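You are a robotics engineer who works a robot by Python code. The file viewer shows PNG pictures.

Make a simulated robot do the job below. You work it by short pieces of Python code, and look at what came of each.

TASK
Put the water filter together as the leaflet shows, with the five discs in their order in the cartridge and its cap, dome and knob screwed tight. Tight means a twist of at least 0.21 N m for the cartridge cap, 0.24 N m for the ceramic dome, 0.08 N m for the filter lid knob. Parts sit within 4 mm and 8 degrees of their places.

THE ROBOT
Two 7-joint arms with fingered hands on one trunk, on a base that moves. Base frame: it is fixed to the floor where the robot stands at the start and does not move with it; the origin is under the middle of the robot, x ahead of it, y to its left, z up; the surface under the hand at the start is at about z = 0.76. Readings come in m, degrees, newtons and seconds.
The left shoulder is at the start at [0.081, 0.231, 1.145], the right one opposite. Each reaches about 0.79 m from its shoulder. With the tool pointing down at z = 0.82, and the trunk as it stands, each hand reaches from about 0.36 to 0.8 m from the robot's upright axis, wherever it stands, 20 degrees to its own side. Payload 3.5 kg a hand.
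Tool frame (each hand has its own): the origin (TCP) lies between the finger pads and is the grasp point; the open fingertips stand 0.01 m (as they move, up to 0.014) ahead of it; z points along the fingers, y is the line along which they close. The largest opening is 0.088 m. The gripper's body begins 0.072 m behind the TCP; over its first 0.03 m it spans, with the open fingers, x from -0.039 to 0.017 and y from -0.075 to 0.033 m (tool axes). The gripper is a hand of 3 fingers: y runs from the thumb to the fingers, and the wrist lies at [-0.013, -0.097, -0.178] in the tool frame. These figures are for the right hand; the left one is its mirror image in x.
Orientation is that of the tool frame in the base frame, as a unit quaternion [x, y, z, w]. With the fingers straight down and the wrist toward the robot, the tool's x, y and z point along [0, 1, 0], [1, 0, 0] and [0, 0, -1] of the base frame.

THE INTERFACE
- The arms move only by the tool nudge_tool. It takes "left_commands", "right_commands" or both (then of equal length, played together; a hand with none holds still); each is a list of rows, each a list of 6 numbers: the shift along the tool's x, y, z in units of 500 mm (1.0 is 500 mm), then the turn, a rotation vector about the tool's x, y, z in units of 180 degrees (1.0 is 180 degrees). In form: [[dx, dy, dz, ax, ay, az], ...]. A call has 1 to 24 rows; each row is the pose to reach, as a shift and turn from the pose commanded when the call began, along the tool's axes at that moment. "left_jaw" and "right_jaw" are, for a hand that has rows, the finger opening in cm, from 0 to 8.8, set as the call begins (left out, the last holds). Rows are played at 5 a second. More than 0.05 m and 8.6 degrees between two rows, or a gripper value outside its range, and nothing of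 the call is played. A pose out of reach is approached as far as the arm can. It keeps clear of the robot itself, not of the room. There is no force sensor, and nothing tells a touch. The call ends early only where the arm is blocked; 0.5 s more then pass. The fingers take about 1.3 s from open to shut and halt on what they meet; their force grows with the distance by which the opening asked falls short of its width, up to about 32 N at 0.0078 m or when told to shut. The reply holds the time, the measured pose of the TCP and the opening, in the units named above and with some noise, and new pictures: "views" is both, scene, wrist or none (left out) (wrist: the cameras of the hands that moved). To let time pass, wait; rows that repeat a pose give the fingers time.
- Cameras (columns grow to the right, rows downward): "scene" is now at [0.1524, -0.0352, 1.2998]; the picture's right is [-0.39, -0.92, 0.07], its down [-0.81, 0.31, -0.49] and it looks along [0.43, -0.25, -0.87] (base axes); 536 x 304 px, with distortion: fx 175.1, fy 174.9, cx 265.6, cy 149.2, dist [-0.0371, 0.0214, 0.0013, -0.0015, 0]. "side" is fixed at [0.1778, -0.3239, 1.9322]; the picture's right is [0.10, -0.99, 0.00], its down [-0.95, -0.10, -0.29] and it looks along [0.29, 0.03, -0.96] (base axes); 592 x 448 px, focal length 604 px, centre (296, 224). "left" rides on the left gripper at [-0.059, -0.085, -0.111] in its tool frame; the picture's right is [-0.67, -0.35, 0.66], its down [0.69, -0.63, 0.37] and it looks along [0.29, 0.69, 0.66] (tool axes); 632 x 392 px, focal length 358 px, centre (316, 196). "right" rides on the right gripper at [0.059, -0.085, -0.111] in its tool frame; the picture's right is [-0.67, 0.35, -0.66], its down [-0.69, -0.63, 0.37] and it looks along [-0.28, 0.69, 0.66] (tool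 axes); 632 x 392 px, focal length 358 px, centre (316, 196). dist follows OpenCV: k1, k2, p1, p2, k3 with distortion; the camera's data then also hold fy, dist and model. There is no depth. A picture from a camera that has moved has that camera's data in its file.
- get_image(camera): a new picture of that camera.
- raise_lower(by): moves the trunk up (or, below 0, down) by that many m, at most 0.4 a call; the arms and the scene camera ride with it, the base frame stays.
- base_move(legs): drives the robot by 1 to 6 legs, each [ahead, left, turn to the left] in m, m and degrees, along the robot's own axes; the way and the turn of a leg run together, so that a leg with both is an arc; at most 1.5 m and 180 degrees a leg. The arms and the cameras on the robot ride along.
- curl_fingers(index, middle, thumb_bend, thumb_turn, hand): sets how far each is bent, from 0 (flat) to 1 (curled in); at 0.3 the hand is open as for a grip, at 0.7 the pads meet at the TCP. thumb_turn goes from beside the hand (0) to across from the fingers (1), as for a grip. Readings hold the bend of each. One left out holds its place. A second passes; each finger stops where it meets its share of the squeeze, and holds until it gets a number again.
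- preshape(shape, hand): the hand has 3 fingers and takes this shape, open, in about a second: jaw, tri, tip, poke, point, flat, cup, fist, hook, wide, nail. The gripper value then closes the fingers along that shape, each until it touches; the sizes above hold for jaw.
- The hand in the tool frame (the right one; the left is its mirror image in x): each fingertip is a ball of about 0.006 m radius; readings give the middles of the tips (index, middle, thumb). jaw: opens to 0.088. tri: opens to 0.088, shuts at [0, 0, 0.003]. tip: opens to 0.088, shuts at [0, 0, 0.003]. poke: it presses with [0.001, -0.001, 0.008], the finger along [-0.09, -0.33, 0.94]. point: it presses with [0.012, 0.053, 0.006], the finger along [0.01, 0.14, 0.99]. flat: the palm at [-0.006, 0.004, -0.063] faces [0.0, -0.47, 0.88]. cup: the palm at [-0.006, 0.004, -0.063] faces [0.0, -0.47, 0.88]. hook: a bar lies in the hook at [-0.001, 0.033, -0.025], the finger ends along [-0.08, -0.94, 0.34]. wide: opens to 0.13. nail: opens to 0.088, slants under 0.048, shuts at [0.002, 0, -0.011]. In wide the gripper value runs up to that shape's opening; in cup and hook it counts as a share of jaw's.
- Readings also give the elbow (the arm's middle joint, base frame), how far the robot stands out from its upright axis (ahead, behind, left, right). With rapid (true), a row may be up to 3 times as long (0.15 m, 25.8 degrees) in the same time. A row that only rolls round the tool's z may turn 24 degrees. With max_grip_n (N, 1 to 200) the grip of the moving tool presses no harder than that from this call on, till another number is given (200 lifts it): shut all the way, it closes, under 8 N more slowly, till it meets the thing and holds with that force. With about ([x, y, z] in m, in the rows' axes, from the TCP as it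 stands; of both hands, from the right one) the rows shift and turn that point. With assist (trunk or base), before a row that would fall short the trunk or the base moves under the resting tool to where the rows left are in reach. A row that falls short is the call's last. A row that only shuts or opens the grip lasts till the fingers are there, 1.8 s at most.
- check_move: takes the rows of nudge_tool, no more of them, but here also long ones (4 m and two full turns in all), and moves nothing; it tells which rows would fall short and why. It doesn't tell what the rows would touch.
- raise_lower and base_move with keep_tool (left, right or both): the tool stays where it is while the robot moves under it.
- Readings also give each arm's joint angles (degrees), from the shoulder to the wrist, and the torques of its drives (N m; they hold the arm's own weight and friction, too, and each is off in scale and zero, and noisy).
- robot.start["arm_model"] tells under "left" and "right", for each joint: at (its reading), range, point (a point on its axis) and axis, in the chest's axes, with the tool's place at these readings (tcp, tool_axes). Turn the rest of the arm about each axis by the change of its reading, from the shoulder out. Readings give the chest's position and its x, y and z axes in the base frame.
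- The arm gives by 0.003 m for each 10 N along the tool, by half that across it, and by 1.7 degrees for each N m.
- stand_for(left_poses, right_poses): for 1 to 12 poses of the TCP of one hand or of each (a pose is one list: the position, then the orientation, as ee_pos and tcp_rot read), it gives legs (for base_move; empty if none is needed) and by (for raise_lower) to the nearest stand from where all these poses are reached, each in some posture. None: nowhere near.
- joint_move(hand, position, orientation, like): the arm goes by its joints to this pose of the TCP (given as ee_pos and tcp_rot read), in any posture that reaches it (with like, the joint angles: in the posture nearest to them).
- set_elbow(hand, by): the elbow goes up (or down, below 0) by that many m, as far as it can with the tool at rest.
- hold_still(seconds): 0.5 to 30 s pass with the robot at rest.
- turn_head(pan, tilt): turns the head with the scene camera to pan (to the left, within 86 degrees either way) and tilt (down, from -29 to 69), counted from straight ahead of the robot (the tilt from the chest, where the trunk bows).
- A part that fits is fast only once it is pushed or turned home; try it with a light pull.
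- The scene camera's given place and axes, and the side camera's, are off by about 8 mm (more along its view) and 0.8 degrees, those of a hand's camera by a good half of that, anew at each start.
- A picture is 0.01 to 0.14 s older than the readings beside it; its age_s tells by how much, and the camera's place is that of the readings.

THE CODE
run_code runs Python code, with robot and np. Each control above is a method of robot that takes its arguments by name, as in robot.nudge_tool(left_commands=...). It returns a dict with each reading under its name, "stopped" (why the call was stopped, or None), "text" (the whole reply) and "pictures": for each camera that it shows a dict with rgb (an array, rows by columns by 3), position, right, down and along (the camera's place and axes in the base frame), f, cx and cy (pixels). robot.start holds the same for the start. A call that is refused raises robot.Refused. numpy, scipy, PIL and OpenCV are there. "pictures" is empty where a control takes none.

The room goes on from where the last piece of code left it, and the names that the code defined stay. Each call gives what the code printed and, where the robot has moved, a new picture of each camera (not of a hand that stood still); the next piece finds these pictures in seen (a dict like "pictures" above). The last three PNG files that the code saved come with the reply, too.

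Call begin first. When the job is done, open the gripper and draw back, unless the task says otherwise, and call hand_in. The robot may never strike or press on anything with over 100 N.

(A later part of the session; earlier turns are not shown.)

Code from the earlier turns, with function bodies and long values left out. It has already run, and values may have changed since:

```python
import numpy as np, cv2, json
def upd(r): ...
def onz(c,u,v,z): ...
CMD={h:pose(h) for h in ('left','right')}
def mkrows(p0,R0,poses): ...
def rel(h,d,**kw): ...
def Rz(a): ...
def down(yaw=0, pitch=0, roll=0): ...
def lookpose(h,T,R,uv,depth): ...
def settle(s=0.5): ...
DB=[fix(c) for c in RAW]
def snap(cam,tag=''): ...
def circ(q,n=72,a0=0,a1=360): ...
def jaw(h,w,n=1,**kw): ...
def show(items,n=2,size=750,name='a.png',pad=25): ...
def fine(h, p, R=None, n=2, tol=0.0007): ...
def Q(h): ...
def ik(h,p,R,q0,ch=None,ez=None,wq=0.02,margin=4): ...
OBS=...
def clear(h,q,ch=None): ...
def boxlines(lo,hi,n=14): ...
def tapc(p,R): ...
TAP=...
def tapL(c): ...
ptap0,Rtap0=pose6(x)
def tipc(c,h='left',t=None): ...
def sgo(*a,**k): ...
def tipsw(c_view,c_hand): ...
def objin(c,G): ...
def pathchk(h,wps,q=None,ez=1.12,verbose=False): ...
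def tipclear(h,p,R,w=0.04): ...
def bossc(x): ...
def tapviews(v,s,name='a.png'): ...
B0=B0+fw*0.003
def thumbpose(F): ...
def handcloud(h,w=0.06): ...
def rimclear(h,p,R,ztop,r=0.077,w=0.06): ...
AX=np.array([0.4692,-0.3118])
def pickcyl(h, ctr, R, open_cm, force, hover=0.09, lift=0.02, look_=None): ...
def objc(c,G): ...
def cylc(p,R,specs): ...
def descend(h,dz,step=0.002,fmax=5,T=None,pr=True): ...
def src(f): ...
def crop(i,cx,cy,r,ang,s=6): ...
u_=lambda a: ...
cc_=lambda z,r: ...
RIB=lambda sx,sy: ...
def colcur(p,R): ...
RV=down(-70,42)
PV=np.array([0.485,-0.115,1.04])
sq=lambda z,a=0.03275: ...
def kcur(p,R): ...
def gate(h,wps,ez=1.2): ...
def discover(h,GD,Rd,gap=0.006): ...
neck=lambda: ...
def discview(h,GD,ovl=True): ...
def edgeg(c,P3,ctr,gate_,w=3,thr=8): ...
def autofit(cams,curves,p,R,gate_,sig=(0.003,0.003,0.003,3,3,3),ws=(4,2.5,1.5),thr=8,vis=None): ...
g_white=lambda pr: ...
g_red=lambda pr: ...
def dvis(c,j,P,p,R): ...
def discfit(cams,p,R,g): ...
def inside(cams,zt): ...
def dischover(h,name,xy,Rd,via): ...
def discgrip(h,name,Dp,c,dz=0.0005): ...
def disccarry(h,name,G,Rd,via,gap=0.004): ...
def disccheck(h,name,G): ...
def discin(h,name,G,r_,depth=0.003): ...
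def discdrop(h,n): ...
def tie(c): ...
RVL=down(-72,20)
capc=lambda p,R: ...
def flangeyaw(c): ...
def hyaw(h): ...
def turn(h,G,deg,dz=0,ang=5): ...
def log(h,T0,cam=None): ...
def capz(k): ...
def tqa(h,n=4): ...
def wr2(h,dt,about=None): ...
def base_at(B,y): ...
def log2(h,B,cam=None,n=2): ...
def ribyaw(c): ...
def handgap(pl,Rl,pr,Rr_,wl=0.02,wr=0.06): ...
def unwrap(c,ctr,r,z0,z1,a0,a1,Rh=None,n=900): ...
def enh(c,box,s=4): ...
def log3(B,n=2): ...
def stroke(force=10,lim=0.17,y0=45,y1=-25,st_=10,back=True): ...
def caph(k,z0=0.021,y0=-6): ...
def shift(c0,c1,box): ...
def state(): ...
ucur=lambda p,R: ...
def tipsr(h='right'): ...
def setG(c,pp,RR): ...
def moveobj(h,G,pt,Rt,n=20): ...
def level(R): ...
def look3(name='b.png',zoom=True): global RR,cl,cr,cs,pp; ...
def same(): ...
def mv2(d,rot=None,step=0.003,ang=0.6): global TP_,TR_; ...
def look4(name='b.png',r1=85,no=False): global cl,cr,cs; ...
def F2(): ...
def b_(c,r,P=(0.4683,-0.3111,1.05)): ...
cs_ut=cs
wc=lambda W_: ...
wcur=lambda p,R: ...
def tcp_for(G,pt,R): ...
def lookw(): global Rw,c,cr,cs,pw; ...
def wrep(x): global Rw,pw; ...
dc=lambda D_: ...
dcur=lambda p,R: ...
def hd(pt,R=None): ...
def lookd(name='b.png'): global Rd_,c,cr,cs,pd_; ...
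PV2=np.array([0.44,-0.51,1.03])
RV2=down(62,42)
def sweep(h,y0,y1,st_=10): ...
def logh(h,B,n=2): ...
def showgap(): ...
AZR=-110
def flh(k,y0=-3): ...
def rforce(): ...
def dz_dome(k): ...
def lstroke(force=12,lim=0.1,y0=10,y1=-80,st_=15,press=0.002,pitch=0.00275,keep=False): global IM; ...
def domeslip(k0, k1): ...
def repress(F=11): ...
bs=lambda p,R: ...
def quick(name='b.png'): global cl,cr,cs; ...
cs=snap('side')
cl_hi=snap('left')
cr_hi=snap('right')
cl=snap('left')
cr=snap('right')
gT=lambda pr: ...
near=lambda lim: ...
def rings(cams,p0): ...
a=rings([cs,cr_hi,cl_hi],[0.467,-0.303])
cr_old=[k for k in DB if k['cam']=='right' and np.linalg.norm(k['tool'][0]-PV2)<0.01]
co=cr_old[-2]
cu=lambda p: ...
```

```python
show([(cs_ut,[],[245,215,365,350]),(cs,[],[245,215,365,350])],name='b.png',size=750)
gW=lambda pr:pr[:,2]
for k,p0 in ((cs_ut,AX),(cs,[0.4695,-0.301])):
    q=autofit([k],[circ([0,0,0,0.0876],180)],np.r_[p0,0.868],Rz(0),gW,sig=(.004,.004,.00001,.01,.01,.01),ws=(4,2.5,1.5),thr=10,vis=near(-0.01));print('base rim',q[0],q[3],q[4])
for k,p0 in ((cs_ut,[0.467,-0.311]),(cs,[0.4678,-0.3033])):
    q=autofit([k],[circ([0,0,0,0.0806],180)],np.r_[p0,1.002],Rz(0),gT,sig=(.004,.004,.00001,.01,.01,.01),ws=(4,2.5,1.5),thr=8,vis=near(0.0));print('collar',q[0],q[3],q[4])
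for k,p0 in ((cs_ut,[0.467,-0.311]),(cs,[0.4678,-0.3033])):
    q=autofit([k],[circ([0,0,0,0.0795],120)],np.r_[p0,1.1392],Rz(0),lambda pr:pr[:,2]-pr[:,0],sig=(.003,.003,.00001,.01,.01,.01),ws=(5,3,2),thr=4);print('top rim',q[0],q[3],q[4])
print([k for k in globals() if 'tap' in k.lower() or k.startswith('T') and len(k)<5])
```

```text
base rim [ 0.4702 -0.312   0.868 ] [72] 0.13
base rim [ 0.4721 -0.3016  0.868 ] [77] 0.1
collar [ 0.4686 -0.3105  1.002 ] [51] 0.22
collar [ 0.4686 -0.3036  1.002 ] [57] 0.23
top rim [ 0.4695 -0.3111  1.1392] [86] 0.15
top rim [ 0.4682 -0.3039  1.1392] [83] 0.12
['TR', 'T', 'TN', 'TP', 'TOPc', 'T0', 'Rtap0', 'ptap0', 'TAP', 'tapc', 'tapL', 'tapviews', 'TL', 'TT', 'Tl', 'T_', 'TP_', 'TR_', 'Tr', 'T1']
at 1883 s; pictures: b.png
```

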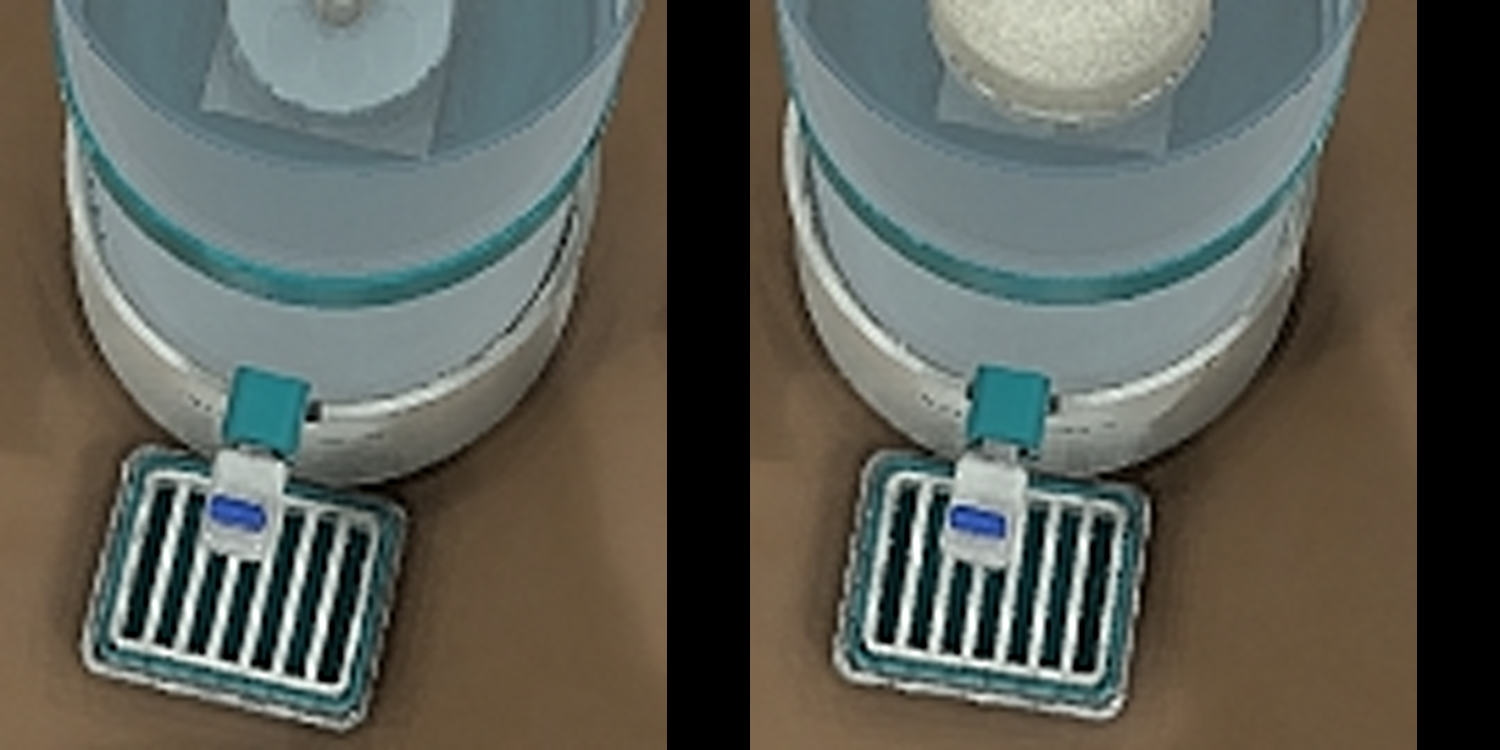

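```python
AX=np.array([0.4711,-0.3014]);YAW=-3.2;OBS['filter'][:2]=list(AX)
print(TAP if not isinstance(TAP,dict) else {k:(np.array(v).min(0),np.array(v).max(0)) for k,v in TAP.items()})
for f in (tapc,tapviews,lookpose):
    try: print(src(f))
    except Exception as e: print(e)
print(type(tapL),ptap0,Rtap0.as_rotvec(degrees=True))
```

```text
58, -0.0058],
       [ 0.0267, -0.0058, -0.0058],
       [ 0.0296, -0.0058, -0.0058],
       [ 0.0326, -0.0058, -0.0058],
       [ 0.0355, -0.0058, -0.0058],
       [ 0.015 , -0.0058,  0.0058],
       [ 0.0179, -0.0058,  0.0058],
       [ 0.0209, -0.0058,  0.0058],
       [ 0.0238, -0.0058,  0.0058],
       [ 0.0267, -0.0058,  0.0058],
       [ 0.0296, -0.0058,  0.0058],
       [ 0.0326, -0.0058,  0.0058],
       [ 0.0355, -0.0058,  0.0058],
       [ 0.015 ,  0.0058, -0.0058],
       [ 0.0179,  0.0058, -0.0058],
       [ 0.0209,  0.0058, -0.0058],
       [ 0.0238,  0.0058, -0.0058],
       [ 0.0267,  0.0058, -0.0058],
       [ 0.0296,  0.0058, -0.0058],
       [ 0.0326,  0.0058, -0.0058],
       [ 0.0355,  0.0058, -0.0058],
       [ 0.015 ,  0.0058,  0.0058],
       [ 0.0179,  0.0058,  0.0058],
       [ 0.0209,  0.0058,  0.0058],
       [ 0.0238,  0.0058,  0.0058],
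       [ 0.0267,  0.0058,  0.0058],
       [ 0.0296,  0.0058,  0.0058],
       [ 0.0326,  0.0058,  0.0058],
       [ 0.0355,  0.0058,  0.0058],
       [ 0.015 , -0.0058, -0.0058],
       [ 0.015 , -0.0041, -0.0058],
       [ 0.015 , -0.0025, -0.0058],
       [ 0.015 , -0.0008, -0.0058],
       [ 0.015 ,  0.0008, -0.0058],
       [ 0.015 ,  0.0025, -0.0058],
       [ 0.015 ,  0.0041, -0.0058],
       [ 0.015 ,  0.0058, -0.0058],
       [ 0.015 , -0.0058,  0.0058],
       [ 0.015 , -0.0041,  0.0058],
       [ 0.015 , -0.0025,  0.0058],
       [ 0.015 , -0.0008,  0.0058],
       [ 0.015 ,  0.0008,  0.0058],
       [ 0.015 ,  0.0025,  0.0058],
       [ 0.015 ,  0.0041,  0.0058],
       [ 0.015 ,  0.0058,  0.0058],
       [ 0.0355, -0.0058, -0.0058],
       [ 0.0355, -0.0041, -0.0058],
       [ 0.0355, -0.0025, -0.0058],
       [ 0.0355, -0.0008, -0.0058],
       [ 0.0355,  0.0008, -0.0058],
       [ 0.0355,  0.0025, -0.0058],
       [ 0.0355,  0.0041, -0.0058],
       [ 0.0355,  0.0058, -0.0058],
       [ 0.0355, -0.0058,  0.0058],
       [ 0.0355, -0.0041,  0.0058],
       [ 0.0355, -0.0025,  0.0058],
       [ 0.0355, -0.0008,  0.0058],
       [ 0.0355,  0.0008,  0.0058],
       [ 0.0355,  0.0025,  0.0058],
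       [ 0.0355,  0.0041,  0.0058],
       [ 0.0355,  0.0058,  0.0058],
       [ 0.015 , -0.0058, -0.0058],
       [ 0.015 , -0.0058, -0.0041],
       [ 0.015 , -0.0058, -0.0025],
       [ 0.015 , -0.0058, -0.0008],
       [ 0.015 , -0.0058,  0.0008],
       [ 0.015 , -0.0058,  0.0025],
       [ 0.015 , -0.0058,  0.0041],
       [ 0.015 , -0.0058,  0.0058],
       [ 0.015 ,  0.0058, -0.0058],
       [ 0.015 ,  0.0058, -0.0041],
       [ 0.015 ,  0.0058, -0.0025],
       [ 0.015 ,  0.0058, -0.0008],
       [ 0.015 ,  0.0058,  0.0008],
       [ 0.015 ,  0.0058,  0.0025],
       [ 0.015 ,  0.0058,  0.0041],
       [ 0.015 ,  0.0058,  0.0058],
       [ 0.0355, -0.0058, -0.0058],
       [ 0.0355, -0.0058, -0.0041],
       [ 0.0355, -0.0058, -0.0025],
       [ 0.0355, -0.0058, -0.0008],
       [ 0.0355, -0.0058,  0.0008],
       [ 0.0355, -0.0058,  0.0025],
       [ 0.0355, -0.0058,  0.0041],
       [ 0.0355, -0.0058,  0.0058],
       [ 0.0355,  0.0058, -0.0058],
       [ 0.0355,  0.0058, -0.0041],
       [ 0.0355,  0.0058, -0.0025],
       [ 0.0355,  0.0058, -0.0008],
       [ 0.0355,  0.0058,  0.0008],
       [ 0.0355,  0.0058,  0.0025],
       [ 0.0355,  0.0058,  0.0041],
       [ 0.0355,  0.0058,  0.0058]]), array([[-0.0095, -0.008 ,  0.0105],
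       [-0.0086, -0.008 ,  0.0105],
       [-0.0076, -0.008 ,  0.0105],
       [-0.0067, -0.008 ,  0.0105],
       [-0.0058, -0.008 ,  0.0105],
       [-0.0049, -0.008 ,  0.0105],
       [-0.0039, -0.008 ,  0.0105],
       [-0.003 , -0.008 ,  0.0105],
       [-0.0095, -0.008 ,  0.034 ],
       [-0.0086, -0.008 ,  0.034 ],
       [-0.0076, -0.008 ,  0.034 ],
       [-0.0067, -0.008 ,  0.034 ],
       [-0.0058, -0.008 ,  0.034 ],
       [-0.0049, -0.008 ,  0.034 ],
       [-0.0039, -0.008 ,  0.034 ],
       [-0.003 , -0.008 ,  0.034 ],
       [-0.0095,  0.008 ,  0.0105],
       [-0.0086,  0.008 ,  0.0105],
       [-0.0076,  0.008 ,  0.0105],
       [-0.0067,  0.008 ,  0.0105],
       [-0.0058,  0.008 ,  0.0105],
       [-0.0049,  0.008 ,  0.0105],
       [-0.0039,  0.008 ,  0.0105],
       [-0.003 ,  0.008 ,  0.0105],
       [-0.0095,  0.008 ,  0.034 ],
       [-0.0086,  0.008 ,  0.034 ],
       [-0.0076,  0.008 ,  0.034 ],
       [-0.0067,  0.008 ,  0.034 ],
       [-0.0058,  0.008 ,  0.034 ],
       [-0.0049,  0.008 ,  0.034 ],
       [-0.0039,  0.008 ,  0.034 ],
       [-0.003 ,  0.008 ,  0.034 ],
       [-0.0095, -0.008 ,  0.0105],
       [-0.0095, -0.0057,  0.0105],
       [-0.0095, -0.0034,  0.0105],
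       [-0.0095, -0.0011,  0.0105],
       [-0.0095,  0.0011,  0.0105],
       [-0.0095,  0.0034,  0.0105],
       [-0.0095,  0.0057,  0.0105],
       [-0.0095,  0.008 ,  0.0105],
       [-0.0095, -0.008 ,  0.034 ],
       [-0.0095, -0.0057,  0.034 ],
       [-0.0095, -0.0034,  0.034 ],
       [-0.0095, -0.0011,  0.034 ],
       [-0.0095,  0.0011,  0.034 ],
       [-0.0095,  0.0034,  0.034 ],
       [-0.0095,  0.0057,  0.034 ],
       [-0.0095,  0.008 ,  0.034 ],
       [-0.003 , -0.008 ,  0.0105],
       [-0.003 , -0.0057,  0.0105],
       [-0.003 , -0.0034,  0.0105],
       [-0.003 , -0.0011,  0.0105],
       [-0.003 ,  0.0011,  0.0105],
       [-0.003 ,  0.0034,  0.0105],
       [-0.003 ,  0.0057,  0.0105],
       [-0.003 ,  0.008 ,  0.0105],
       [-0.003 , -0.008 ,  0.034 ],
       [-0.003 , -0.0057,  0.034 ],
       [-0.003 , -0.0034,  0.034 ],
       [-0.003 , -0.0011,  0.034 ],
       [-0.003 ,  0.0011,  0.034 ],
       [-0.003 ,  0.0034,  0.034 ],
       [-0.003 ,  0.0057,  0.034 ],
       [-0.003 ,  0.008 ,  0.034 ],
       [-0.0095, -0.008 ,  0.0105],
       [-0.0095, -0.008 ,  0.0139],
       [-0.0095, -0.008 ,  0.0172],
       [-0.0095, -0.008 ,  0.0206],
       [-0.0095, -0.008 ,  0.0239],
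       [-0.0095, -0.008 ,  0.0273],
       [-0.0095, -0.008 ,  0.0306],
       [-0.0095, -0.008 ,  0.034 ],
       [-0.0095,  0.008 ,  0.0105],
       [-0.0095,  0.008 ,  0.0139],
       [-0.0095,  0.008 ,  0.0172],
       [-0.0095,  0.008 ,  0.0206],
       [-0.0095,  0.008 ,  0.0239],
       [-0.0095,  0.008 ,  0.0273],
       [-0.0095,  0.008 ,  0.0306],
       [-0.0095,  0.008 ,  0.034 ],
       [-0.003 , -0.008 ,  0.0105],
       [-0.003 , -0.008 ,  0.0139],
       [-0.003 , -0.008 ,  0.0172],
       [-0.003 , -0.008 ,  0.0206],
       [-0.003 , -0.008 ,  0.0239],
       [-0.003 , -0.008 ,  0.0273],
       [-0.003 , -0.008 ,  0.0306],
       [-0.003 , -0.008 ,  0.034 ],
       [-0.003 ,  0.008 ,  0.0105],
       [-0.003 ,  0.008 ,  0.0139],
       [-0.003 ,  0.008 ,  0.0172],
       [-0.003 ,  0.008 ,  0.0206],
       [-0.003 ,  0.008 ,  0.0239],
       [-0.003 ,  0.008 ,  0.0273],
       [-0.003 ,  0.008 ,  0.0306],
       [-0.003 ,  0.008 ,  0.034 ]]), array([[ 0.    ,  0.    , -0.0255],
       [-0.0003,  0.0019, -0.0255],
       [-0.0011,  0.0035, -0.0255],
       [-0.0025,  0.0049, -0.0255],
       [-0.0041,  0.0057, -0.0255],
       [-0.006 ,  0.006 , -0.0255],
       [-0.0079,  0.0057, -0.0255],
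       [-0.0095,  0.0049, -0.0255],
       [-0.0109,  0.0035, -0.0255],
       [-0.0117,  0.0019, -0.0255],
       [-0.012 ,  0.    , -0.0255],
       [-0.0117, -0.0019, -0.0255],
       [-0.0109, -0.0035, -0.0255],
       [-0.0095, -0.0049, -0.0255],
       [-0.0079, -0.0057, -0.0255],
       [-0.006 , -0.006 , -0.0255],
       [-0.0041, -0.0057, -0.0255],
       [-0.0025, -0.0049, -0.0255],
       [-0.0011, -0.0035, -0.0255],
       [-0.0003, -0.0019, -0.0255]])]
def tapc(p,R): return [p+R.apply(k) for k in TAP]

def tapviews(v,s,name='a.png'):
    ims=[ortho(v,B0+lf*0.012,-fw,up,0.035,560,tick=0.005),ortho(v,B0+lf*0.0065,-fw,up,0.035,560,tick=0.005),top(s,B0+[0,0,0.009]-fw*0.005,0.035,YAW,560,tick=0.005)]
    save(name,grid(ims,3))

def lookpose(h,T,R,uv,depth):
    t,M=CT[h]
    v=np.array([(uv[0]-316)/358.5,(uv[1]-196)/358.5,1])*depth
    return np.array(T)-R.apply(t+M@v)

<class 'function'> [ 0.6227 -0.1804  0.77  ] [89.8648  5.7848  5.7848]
at 1883 s; pictures: none, as the robot has not moved
```

```python
print([(k.min(0),k.max(0)) for k in TAP],B0)
fw=u_(YAW);lf=u_(YAW+90)
lv=onz(cs,265+(1065-750+0.5)/15-0.5,275+(510+0.5)/15-0.5,B0[2]+0.034);print(lv)
TPc=lv+fw*0.00625-[0,0,0.034];print(TPc,(TPc-np.r_[AX,0])@fw,(TPc-np.r_[AX,0])@lf)
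r=upd(robot.preshape(shape='poke',hand='right'));print(r['right_fingertips'])
face=TPc-fw*0.0155
for yw,pt in ((10,35),(25,35),(35,35),(25,25),(35,25),(45,30)):
    R=down(yw,pt);tip=np.array(r['right_fingertips'][0]);p=face-fw*0.016-R.apply(tip)
    q,e,el=ik('right',p,R,Q('right'),ez=1.1);fd=R.apply([-0.09,-0.33,0.94])
    pts=p+fw*0.015+R.apply(handcloud('right',0.0)[:,:3]);cl_=(np.hypot(*(pts[:,:2]-AX).T)-0.088-handcloud('right',0.0)[:,3]).min()
    print(yw,pt,round(e,1),q.round(0),el.round(2),'finger',fd.round(2),'clear',round(cl_,3),clear('right',q))
show([(cs,tapc(TPc,Rz(YAW)),[265,275,315,335])],name='b.png')
```

```text
[(array([-0.015 , -0.0105, -0.0105]), array([0.015 , 0.0105, 0.0105])), (array([ 0.015 , -0.0058, -0.0058]), array([0.0355, 0.0058, 0.0058])), (array([-0.0095, -0.008 ,  0.0105]), array([-0.003,  0.008,  0.034])), (array([-0.012 , -0.006 , -0.0255]), array([ 0.    ,  0.006 , -0.0255]))] [ 0.3665 -0.2974  0.8848]
[ 0.3383 -0.2916  0.9188]
[ 0.3445 -0.292   0.8848] -0.1269088206274698 0.0023318314185965285
[[0.0023, 0.0041, 0.0035], [-0.007, -0.0027, -0.0367], [0.0086, 0.0023, -0.0318]]
10 35 0.1 [  27.   35.  -80.  116.  113.   81. -114.] [ 0.07 -0.61  1.03] finger [ 0.28 -0.04 -0.96] clear 0.056 (0.084, 'filter', 16)
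25 35 0.0 [-24. -19. -13. 114.  50. -47. -52.] [-0.13 -0.34  0.99] finger [ 0.28  0.03 -0.96] clear 0.051 (0.08, 'filter', 16)
35 35 0.0 [-19. -19.  -6. 113.  62. -62. -54.] [-0.11 -0.35  0.98] finger [ 0.27  0.08 -0.96] clear 0.047 (0.077, 'filter', 16)
25 25 0.0 [-20. -19. -15. 117.  33. -57. -31.] [-0.12 -0.34  0.99] finger [ 0.13 -0.04 -0.99] clear 0.045 (0.069, 'filter', 16)
35 25 0.0 [-16. -19.  -9. 116.  47. -70. -37.] [-0.1  -0.35  0.98] finger [ 0.13 -0.02 -0.99] clear 0.041 (0.066, 'filter', 16)
45 30 0.1 [  5.  30. -39. 113.  45. -33.  -5.] [-0.03 -0.6   0.99] finger [ 0.19  0.07 -0.98] clear 0.041 (0.068, 'filter', 16)
at 1885 s; pictures: scene, right, side, b.png
```

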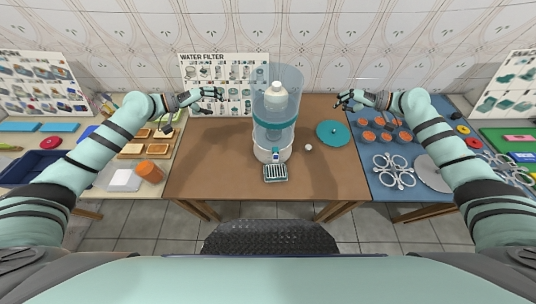

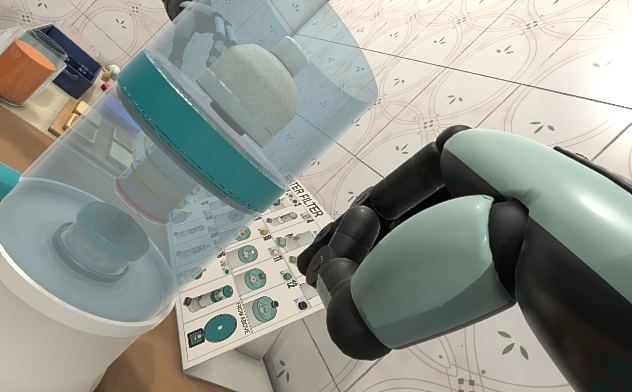

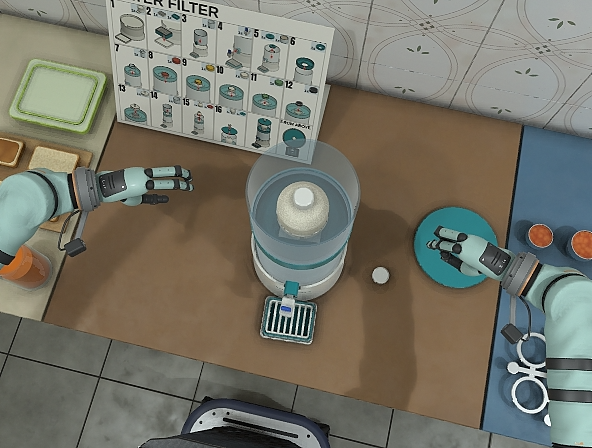

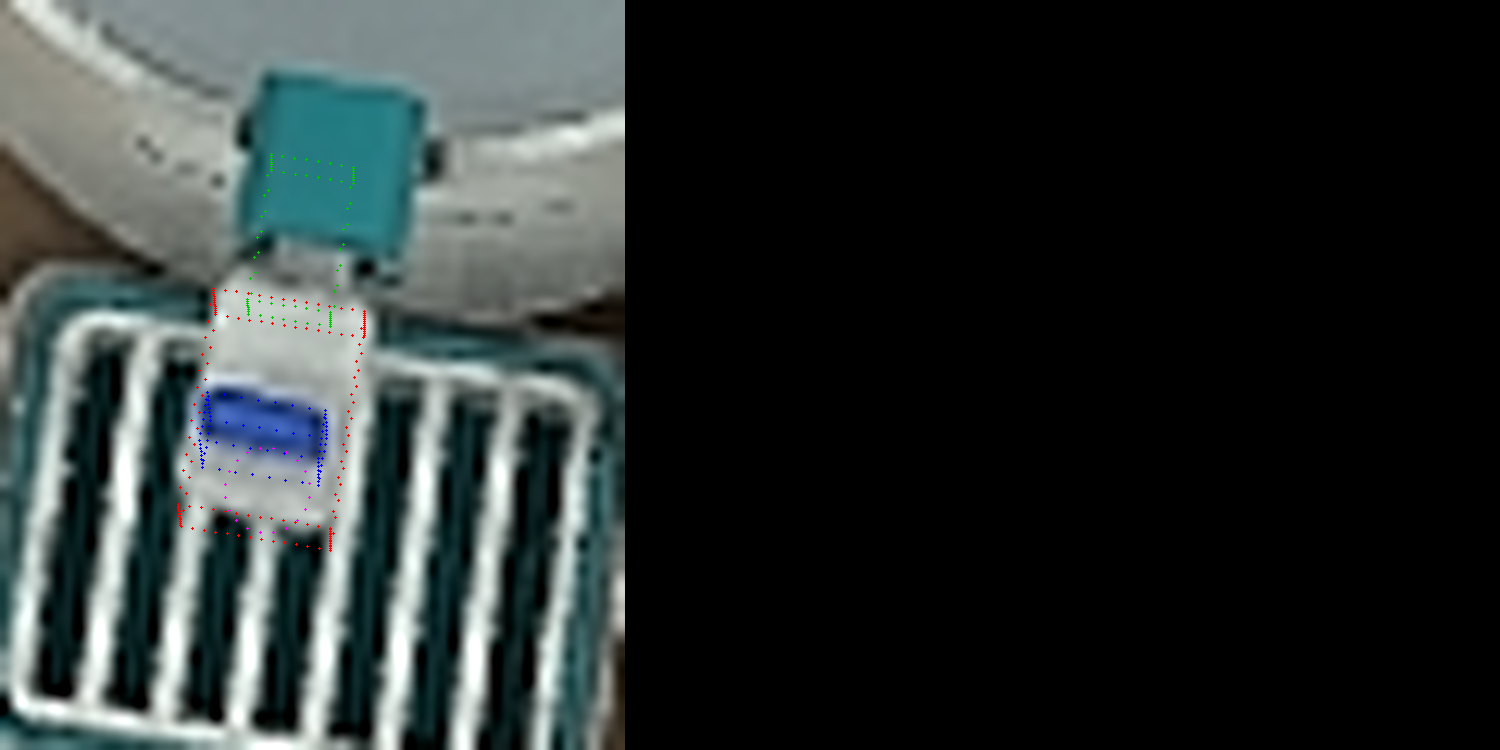

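```python
TPc=TPc+fw*0.002;face=TPc-fw*0.015
r=upd(robot.preshape(shape='point',hand='right'));print(r['right_fingertips']);tip=np.array(r['right_fingertips'][0])
for yw,pt in ((20,30),(30,30),(40,30),(30,40),(40,40)):
    R=down(yw,pt);p=face-fw*0.018-R.apply(tip)
    w1=(np.array([0.31,-0.50,1.0]),down(45,38));w2=(p-fw*0.01+[0,0,0.05],R);w3=(p,R)
    print(yw,pt,p.round(3),R.apply([0.01,0.14,0.99]).round(2),end=' ');pathchk('right',[w1,w2,w3],ez=1.08)
```

```text
[[0.0122, 0.055, -0.0017], [-0.0079, -0.005, -0.0464], [0.0164, 0.0281, -0.0225]]
20 30 [ 0.274 -0.318  0.856] [ 0.58  0.22 -0.79] right max err 0.0 j4 89 131 min clear (0.091, 'table', 14) end [ 34.  45. -91. 118. -22. -72. 117.]
30 30 [ 0.279 -0.324  0.856] [ 0.53  0.32 -0.79] right max err 0.0 j4 89 129 min clear (0.091, 'table', 14) end [ 25.  49. -78. 117. -30. -46. 100.]
40 30 [ 0.286 -0.33   0.856] [ 0.47  0.4  -0.79] right max err 0.0 j4 89 125 min clear (0.091, 'table', 14) end [ 14.  47. -60. 114. -15. -21.  63.]
30 40 [ 0.284 -0.321  0.848] [ 0.64  0.38 -0.67] right max err 0.0 j4 89 124 min clear (0.058, 'table', 14) end [ -9.  28. -40. 109. -22.  -8.  41.]
40 40 [ 0.29  -0.326  0.848] [ 0.56  0.49 -0.67] right max err 0.0 j4 89 122 min clear (0.058, 'table', 14) end [  1.  37. -45. 106.  20.  -1.   5.]
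at 1886 s; pictures: scene, side
```

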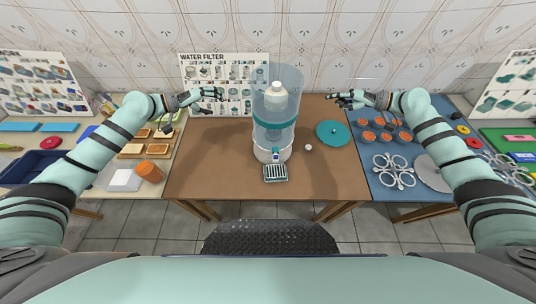

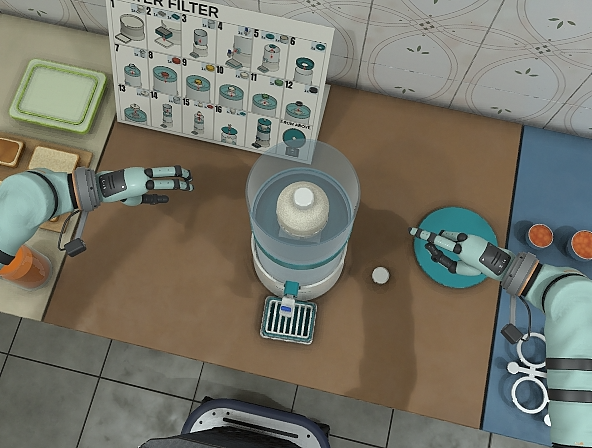

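```python
R=down(52,26);p=face-fw*0.018-R.apply(tip)
w1=(np.array([0.32,-0.49,1.0]),down(55,34));w2=(p-fw*0.01+[0,-0.02,0.04],R);w3=(p,R)
pathchk('right',[w1,w2,w3],ez=1.08);gate('right',[w1,w2,w3],ez=1.08)
print(robot.check_move(right_commands=mkrows(*CMD['right'],[w1,w2,w3]))['text'][:600])
sgo('right',*w1);sgo('right',*w2,step=0.025);sgo('right',*w3,step=0.012);c=fine('right',p)
cs=snap('side');tw=c['tool'][0]+c['tool'][1].apply(c['tips'][0]);print(tw,face)
show([(cs,tapc(TPc,Rz(YAW))+[circ([*tw,0.006],16)],[260,275,330,345]),(c,tapc(TPc,Rz(YAW)),[150,80,400,330]),(c,[],[150,80,400,330])],name='b.png')
```

```text
right max err 0.0 j4 87 119 min clear (0.087, 'filter', 16) end [ 19.  50. -57. 111.  46. -16.   2.]
right gate err 0.0 j4 87 119 end [ 19.  50. -57. 111.  46. -16.   2.]
every row is in reach
right fingertips at the last pose, as now bent (base frame): [[0.313, -0.292, 0.881], [0.283, -0.363, 0.895], [0.289, -0.316, 0.889]]
right p [ 0.319  -0.49    0.9997] err [-1.   0.  -0.3] [ 0.1 -0.2  0.1] w 0.0 elb [-0.05 -0.72  1.11]
right p [ 0.2816 -0.3574  0.8966] err [-1.6 -1.8 -2.6] [-0.2 -0.2  0.1] w 0.0 elb [-0.04 -0.67  1.04]
right p [ 0.2923 -0.3386  0.8571] err [-0.9 -2.5 -2.1] [-0.  -0.2  0.1] w 0.0 elb [ 0.03 -0.69  1.08]
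fine right [ 0.2934 -0.3358  0.8586] [ 0.2  0.4 -0.6]
[ 0.3133 -0.2908  0.8817] [ 0.3315 -0.2913  0.8848]
at 1897 s; pictures: scene, right, side, b.png
```

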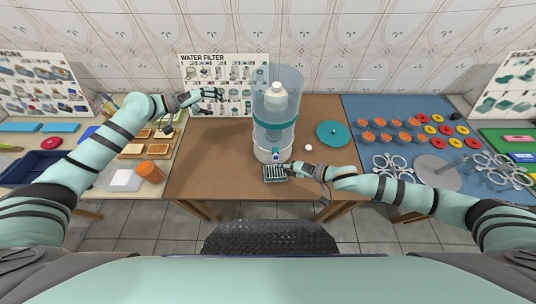

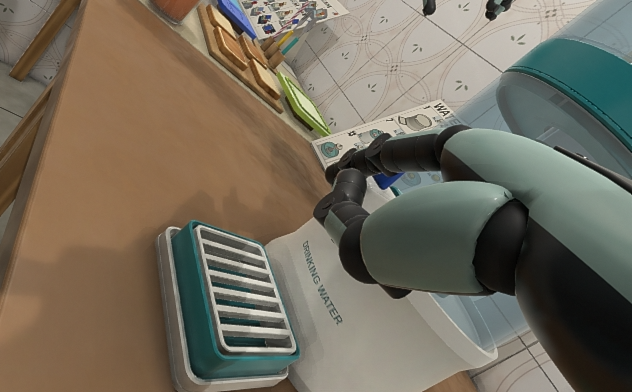

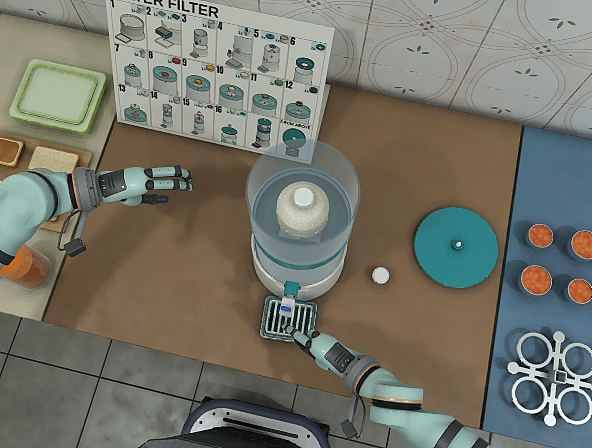

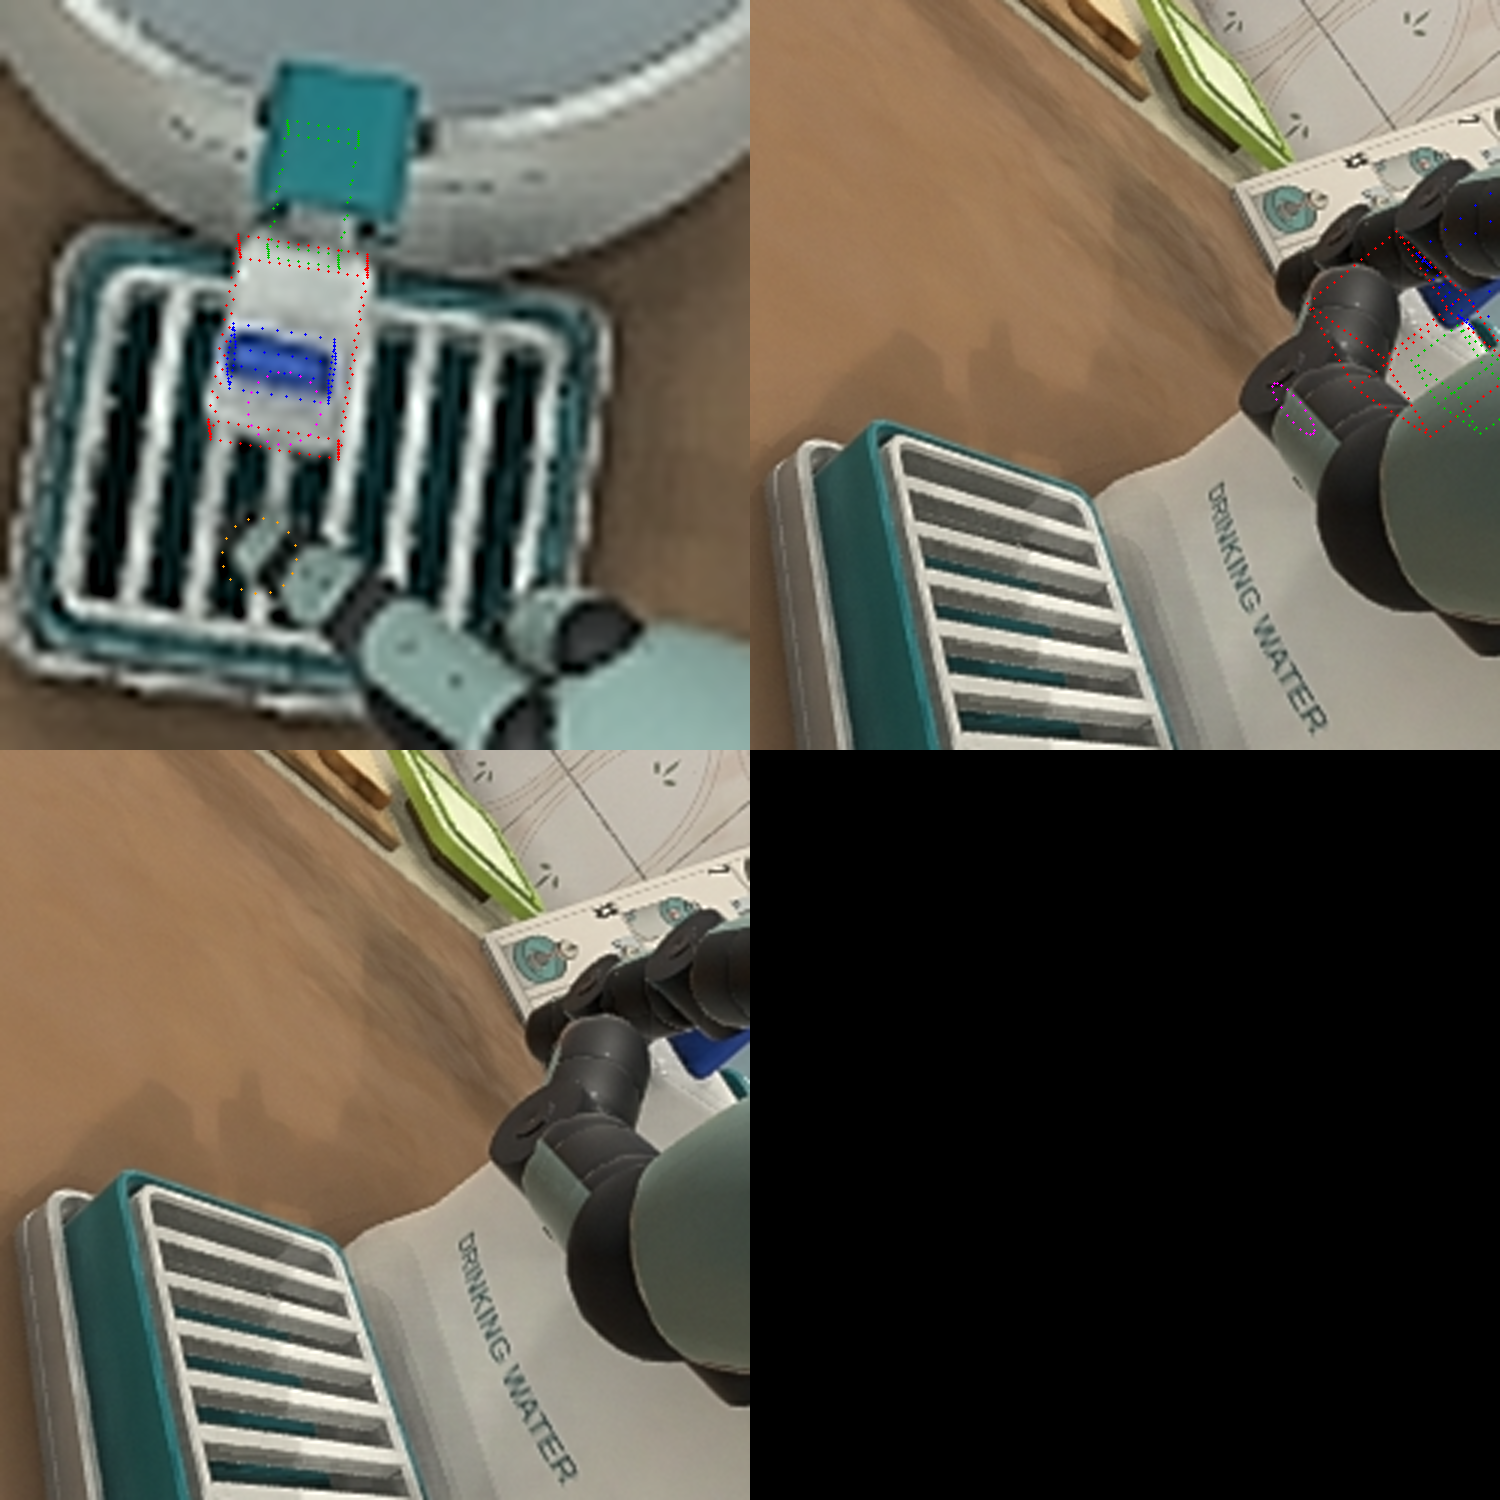

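```python
def shiftf(c0,c1,box,f,z):
    x0,y0,x1,y1=box;g=lambda c:cv2.GaussianBlur(f(c['rgb'].astype(np.float32)),(0,0),0.6)
    a=cv2.resize(g(c0)[y0:y1,x0:x1],None,fx=8,fy=8,interpolation=cv2.INTER_CUBIC);b=cv2.resize(g(c1)[y0-7:y1+7,x0-7:x1+7],None,fx=8,fy=8,interpolation=cv2.INTER_CUBIC)
    m=cv2.matchTemplate(b,a,cv2.TM_CCOEFF_NORMED);j=np.unravel_index(m.argmax(),m.shape);d=np.array([j[1],j[0]])/8-7
    u=np.array([(x0+x1)/2,(y0+y1)/2]);return ((onz(c0,*(u+d),z)-onz(c0,*u,z))[:2]*1000).round(1)
cs0=cs
def trk():
    k=snap('side')
    a=shiftf(cs0,k,[279,303,294,315],lambda I:I[...,2]-I[...,1],0.915);b=shiftf(cs0,k,[281,277,302,292],lambda I:I[...,1]-I[...,0],0.897);t=shiftf(cs0,k,[258,292,274,325],lambda I:I[...,0],0.775)
    return a,b,t,k
rel('right',fw*0.008+[0,0,0.002],step=0.004,quiet=True);T=tqa('right',2).mean(0)
for i in range(11):
    rel('right',fw*0.0015,quiet=True);w=wr2('right',tqa('right',2).mean(0)-T);a,b,t,k=trk();print(i,'tap',a,'boss',b,'tray',t,'F',w[:3].round(1))
    if b[0]>=1.8 or t[0]>0.6 or w[:3]@fw<-6.5: break
show([(cs0,[],[265,275,315,325]),(k,[],[265,275,315,325])],name='b.png')
```

```text
0 tap [0. 0.] boss [0. 0.] tray [0. 0.] F [ 0.1 -0.4  0.1]
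1 tap [0. 0.] boss [0. 0.] tray [0. 0.] F [-0.3 -0.3  0.4]
2 tap [ 1.1 -0.1] boss [0. 0.] tray [0. 0.] F [-0.7 -0.   0.2]
3 tap [ 3.7 -0.9] boss [0. 0.] tray [0.2 0. ] F [-0.7 -0.8  1. ]
4 tap [ 5.2 -0.9] boss [0. 0.] tray [0.2 0. ] F [-0.4 -0.3 -0.1]
5 tap [ 6.9 -1.2] boss [0.2 0. ] tray [0.2 0. ] F [-3.7  0.   0.3]
6 tap [ 8.5 -0.6] boss [1.4 1.2] tray [0.2 0. ] F [-4.4 -1.3  0.1]
7 tap [ 8.9 -0.4] boss [1.8 1.7] tray [0.2 0. ] F [-6.6  0.2  0.1]
at 1910 s; pictures: scene, right, side, b.png
```

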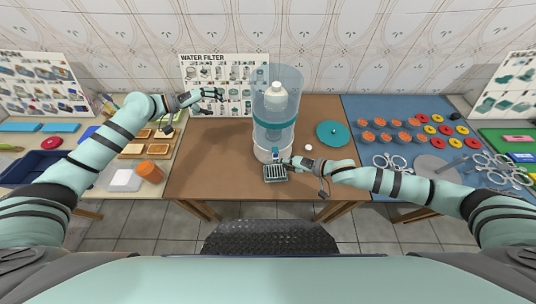

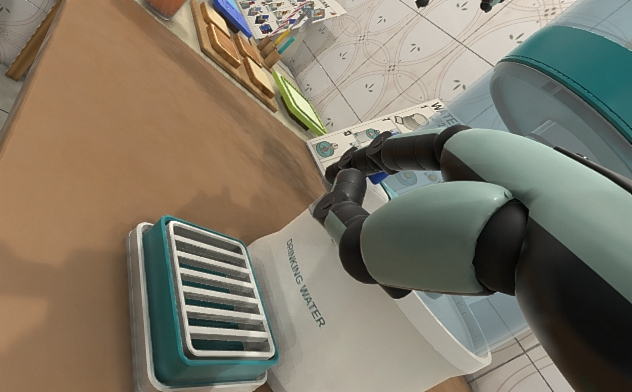

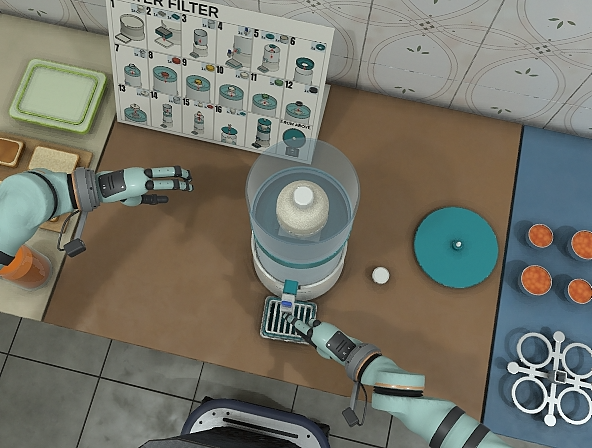

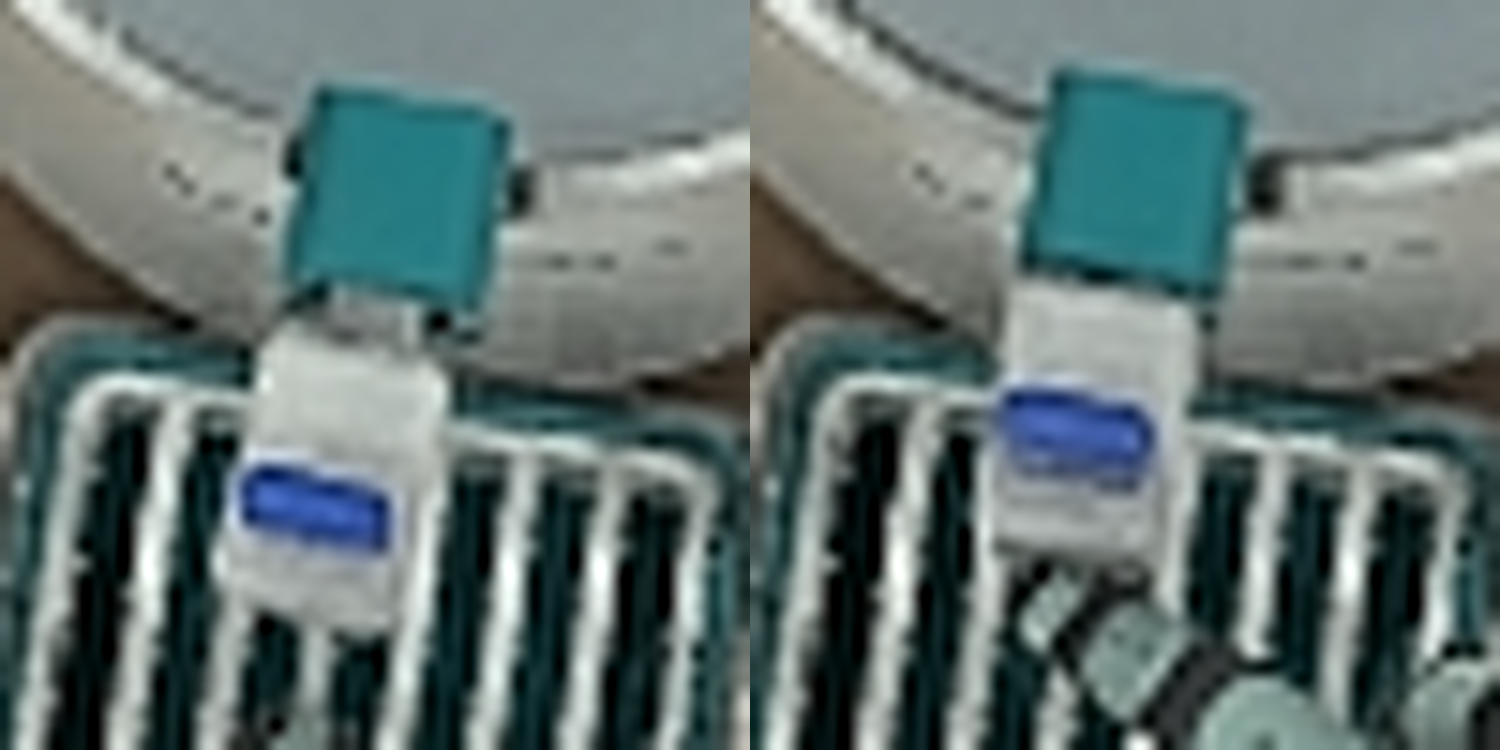

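```python
rel('right',-fw*0.006,step=0.0015,quiet=True);rel('right',-fw*0.02,step=0.007,quiet=True)
sgo('right',*w2,step=0.02);sgo('right',*w1,step=0.03);settle()
a,b,t,k=trk();print(a,b,t);cs_tap=k
def centring(k):
    o=[]
    q=autofit([k],[circ([0,0,0,0.0876],180)],np.r_[AX+[0.001,0],0.868],Rz(0),gW,sig=(.004,.004,.00001,.01,.01,.01),ws=(4,2.5,1.5),thr=10,vis=near(-0.01));b=q[0][:2]
    q=autofit([k],[circ([0,0,0,0.0806],180)],np.r_[AX,1.002],Rz(0),gT,sig=(.004,.004,.00001,.01,.01,.01),ws=(4,2.5,1.5),thr=8,vis=near(0.0));c_=q[0][:2]
    q=autofit([k],[circ([0,0,0,0.0795],120)],np.r_[AX,1.1392],Rz(0),lambda pr:pr[:,2]-pr[:,0],sig=(.003,.003,.00001,.01,.01,.01),ws=(5,3,2),thr=4);t_=q[0][:2]
    print('base',b,'collar-base',((c_-b)*1000).round(1),'top-base',((t_-b)*1000).round(1));return b,c_,t_
centring(k)
def knobfit(k,z=1.119):
    q=autofit([k],[circ([0,0,0,0.0147],48)],np.r_[AX+[-0.001,-0.002],z],Rz(0),gW,sig=(.004,.004,.00001,.01,.01,.01),ws=(5,3,2),thr=6,vis=lambda c,j,P,pp,RR:(P-pp)[0]>-0.004);return q[0],q[3]
print(knobfit(k))
show([(cs_ut,[],[265,275,315,325]),(k,[],[265,275,315,325]),(k,[circ([*knobfit(k)[0],0.0147],48)],[270,165,340,245])],name='b.png')
```

```text
right p [ 0.2815 -0.3574  0.8977] err [-1.7 -1.8 -1.5] [-0.2 -0.3 -0.1] w 0.0806 elb [ 0.03 -0.71  1.12]
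right p [ 0.319  -0.491   0.9981] err [-1.  -1.  -1.9] [-0.2  0.3  0. ] w 0.0806 elb [ 0.02 -0.75  1.27]
[ 6.  -0.7] [1.6 1.7] [0. 0.]
base [ 0.4723 -0.3017] collar-base [-2.2 -1.2] top-base [-2.5 -1.7]
(array([ 0.4677, -0.3047,  1.119 ]), [29])
at 1916 s; pictures: scene, right, side, b.png
```

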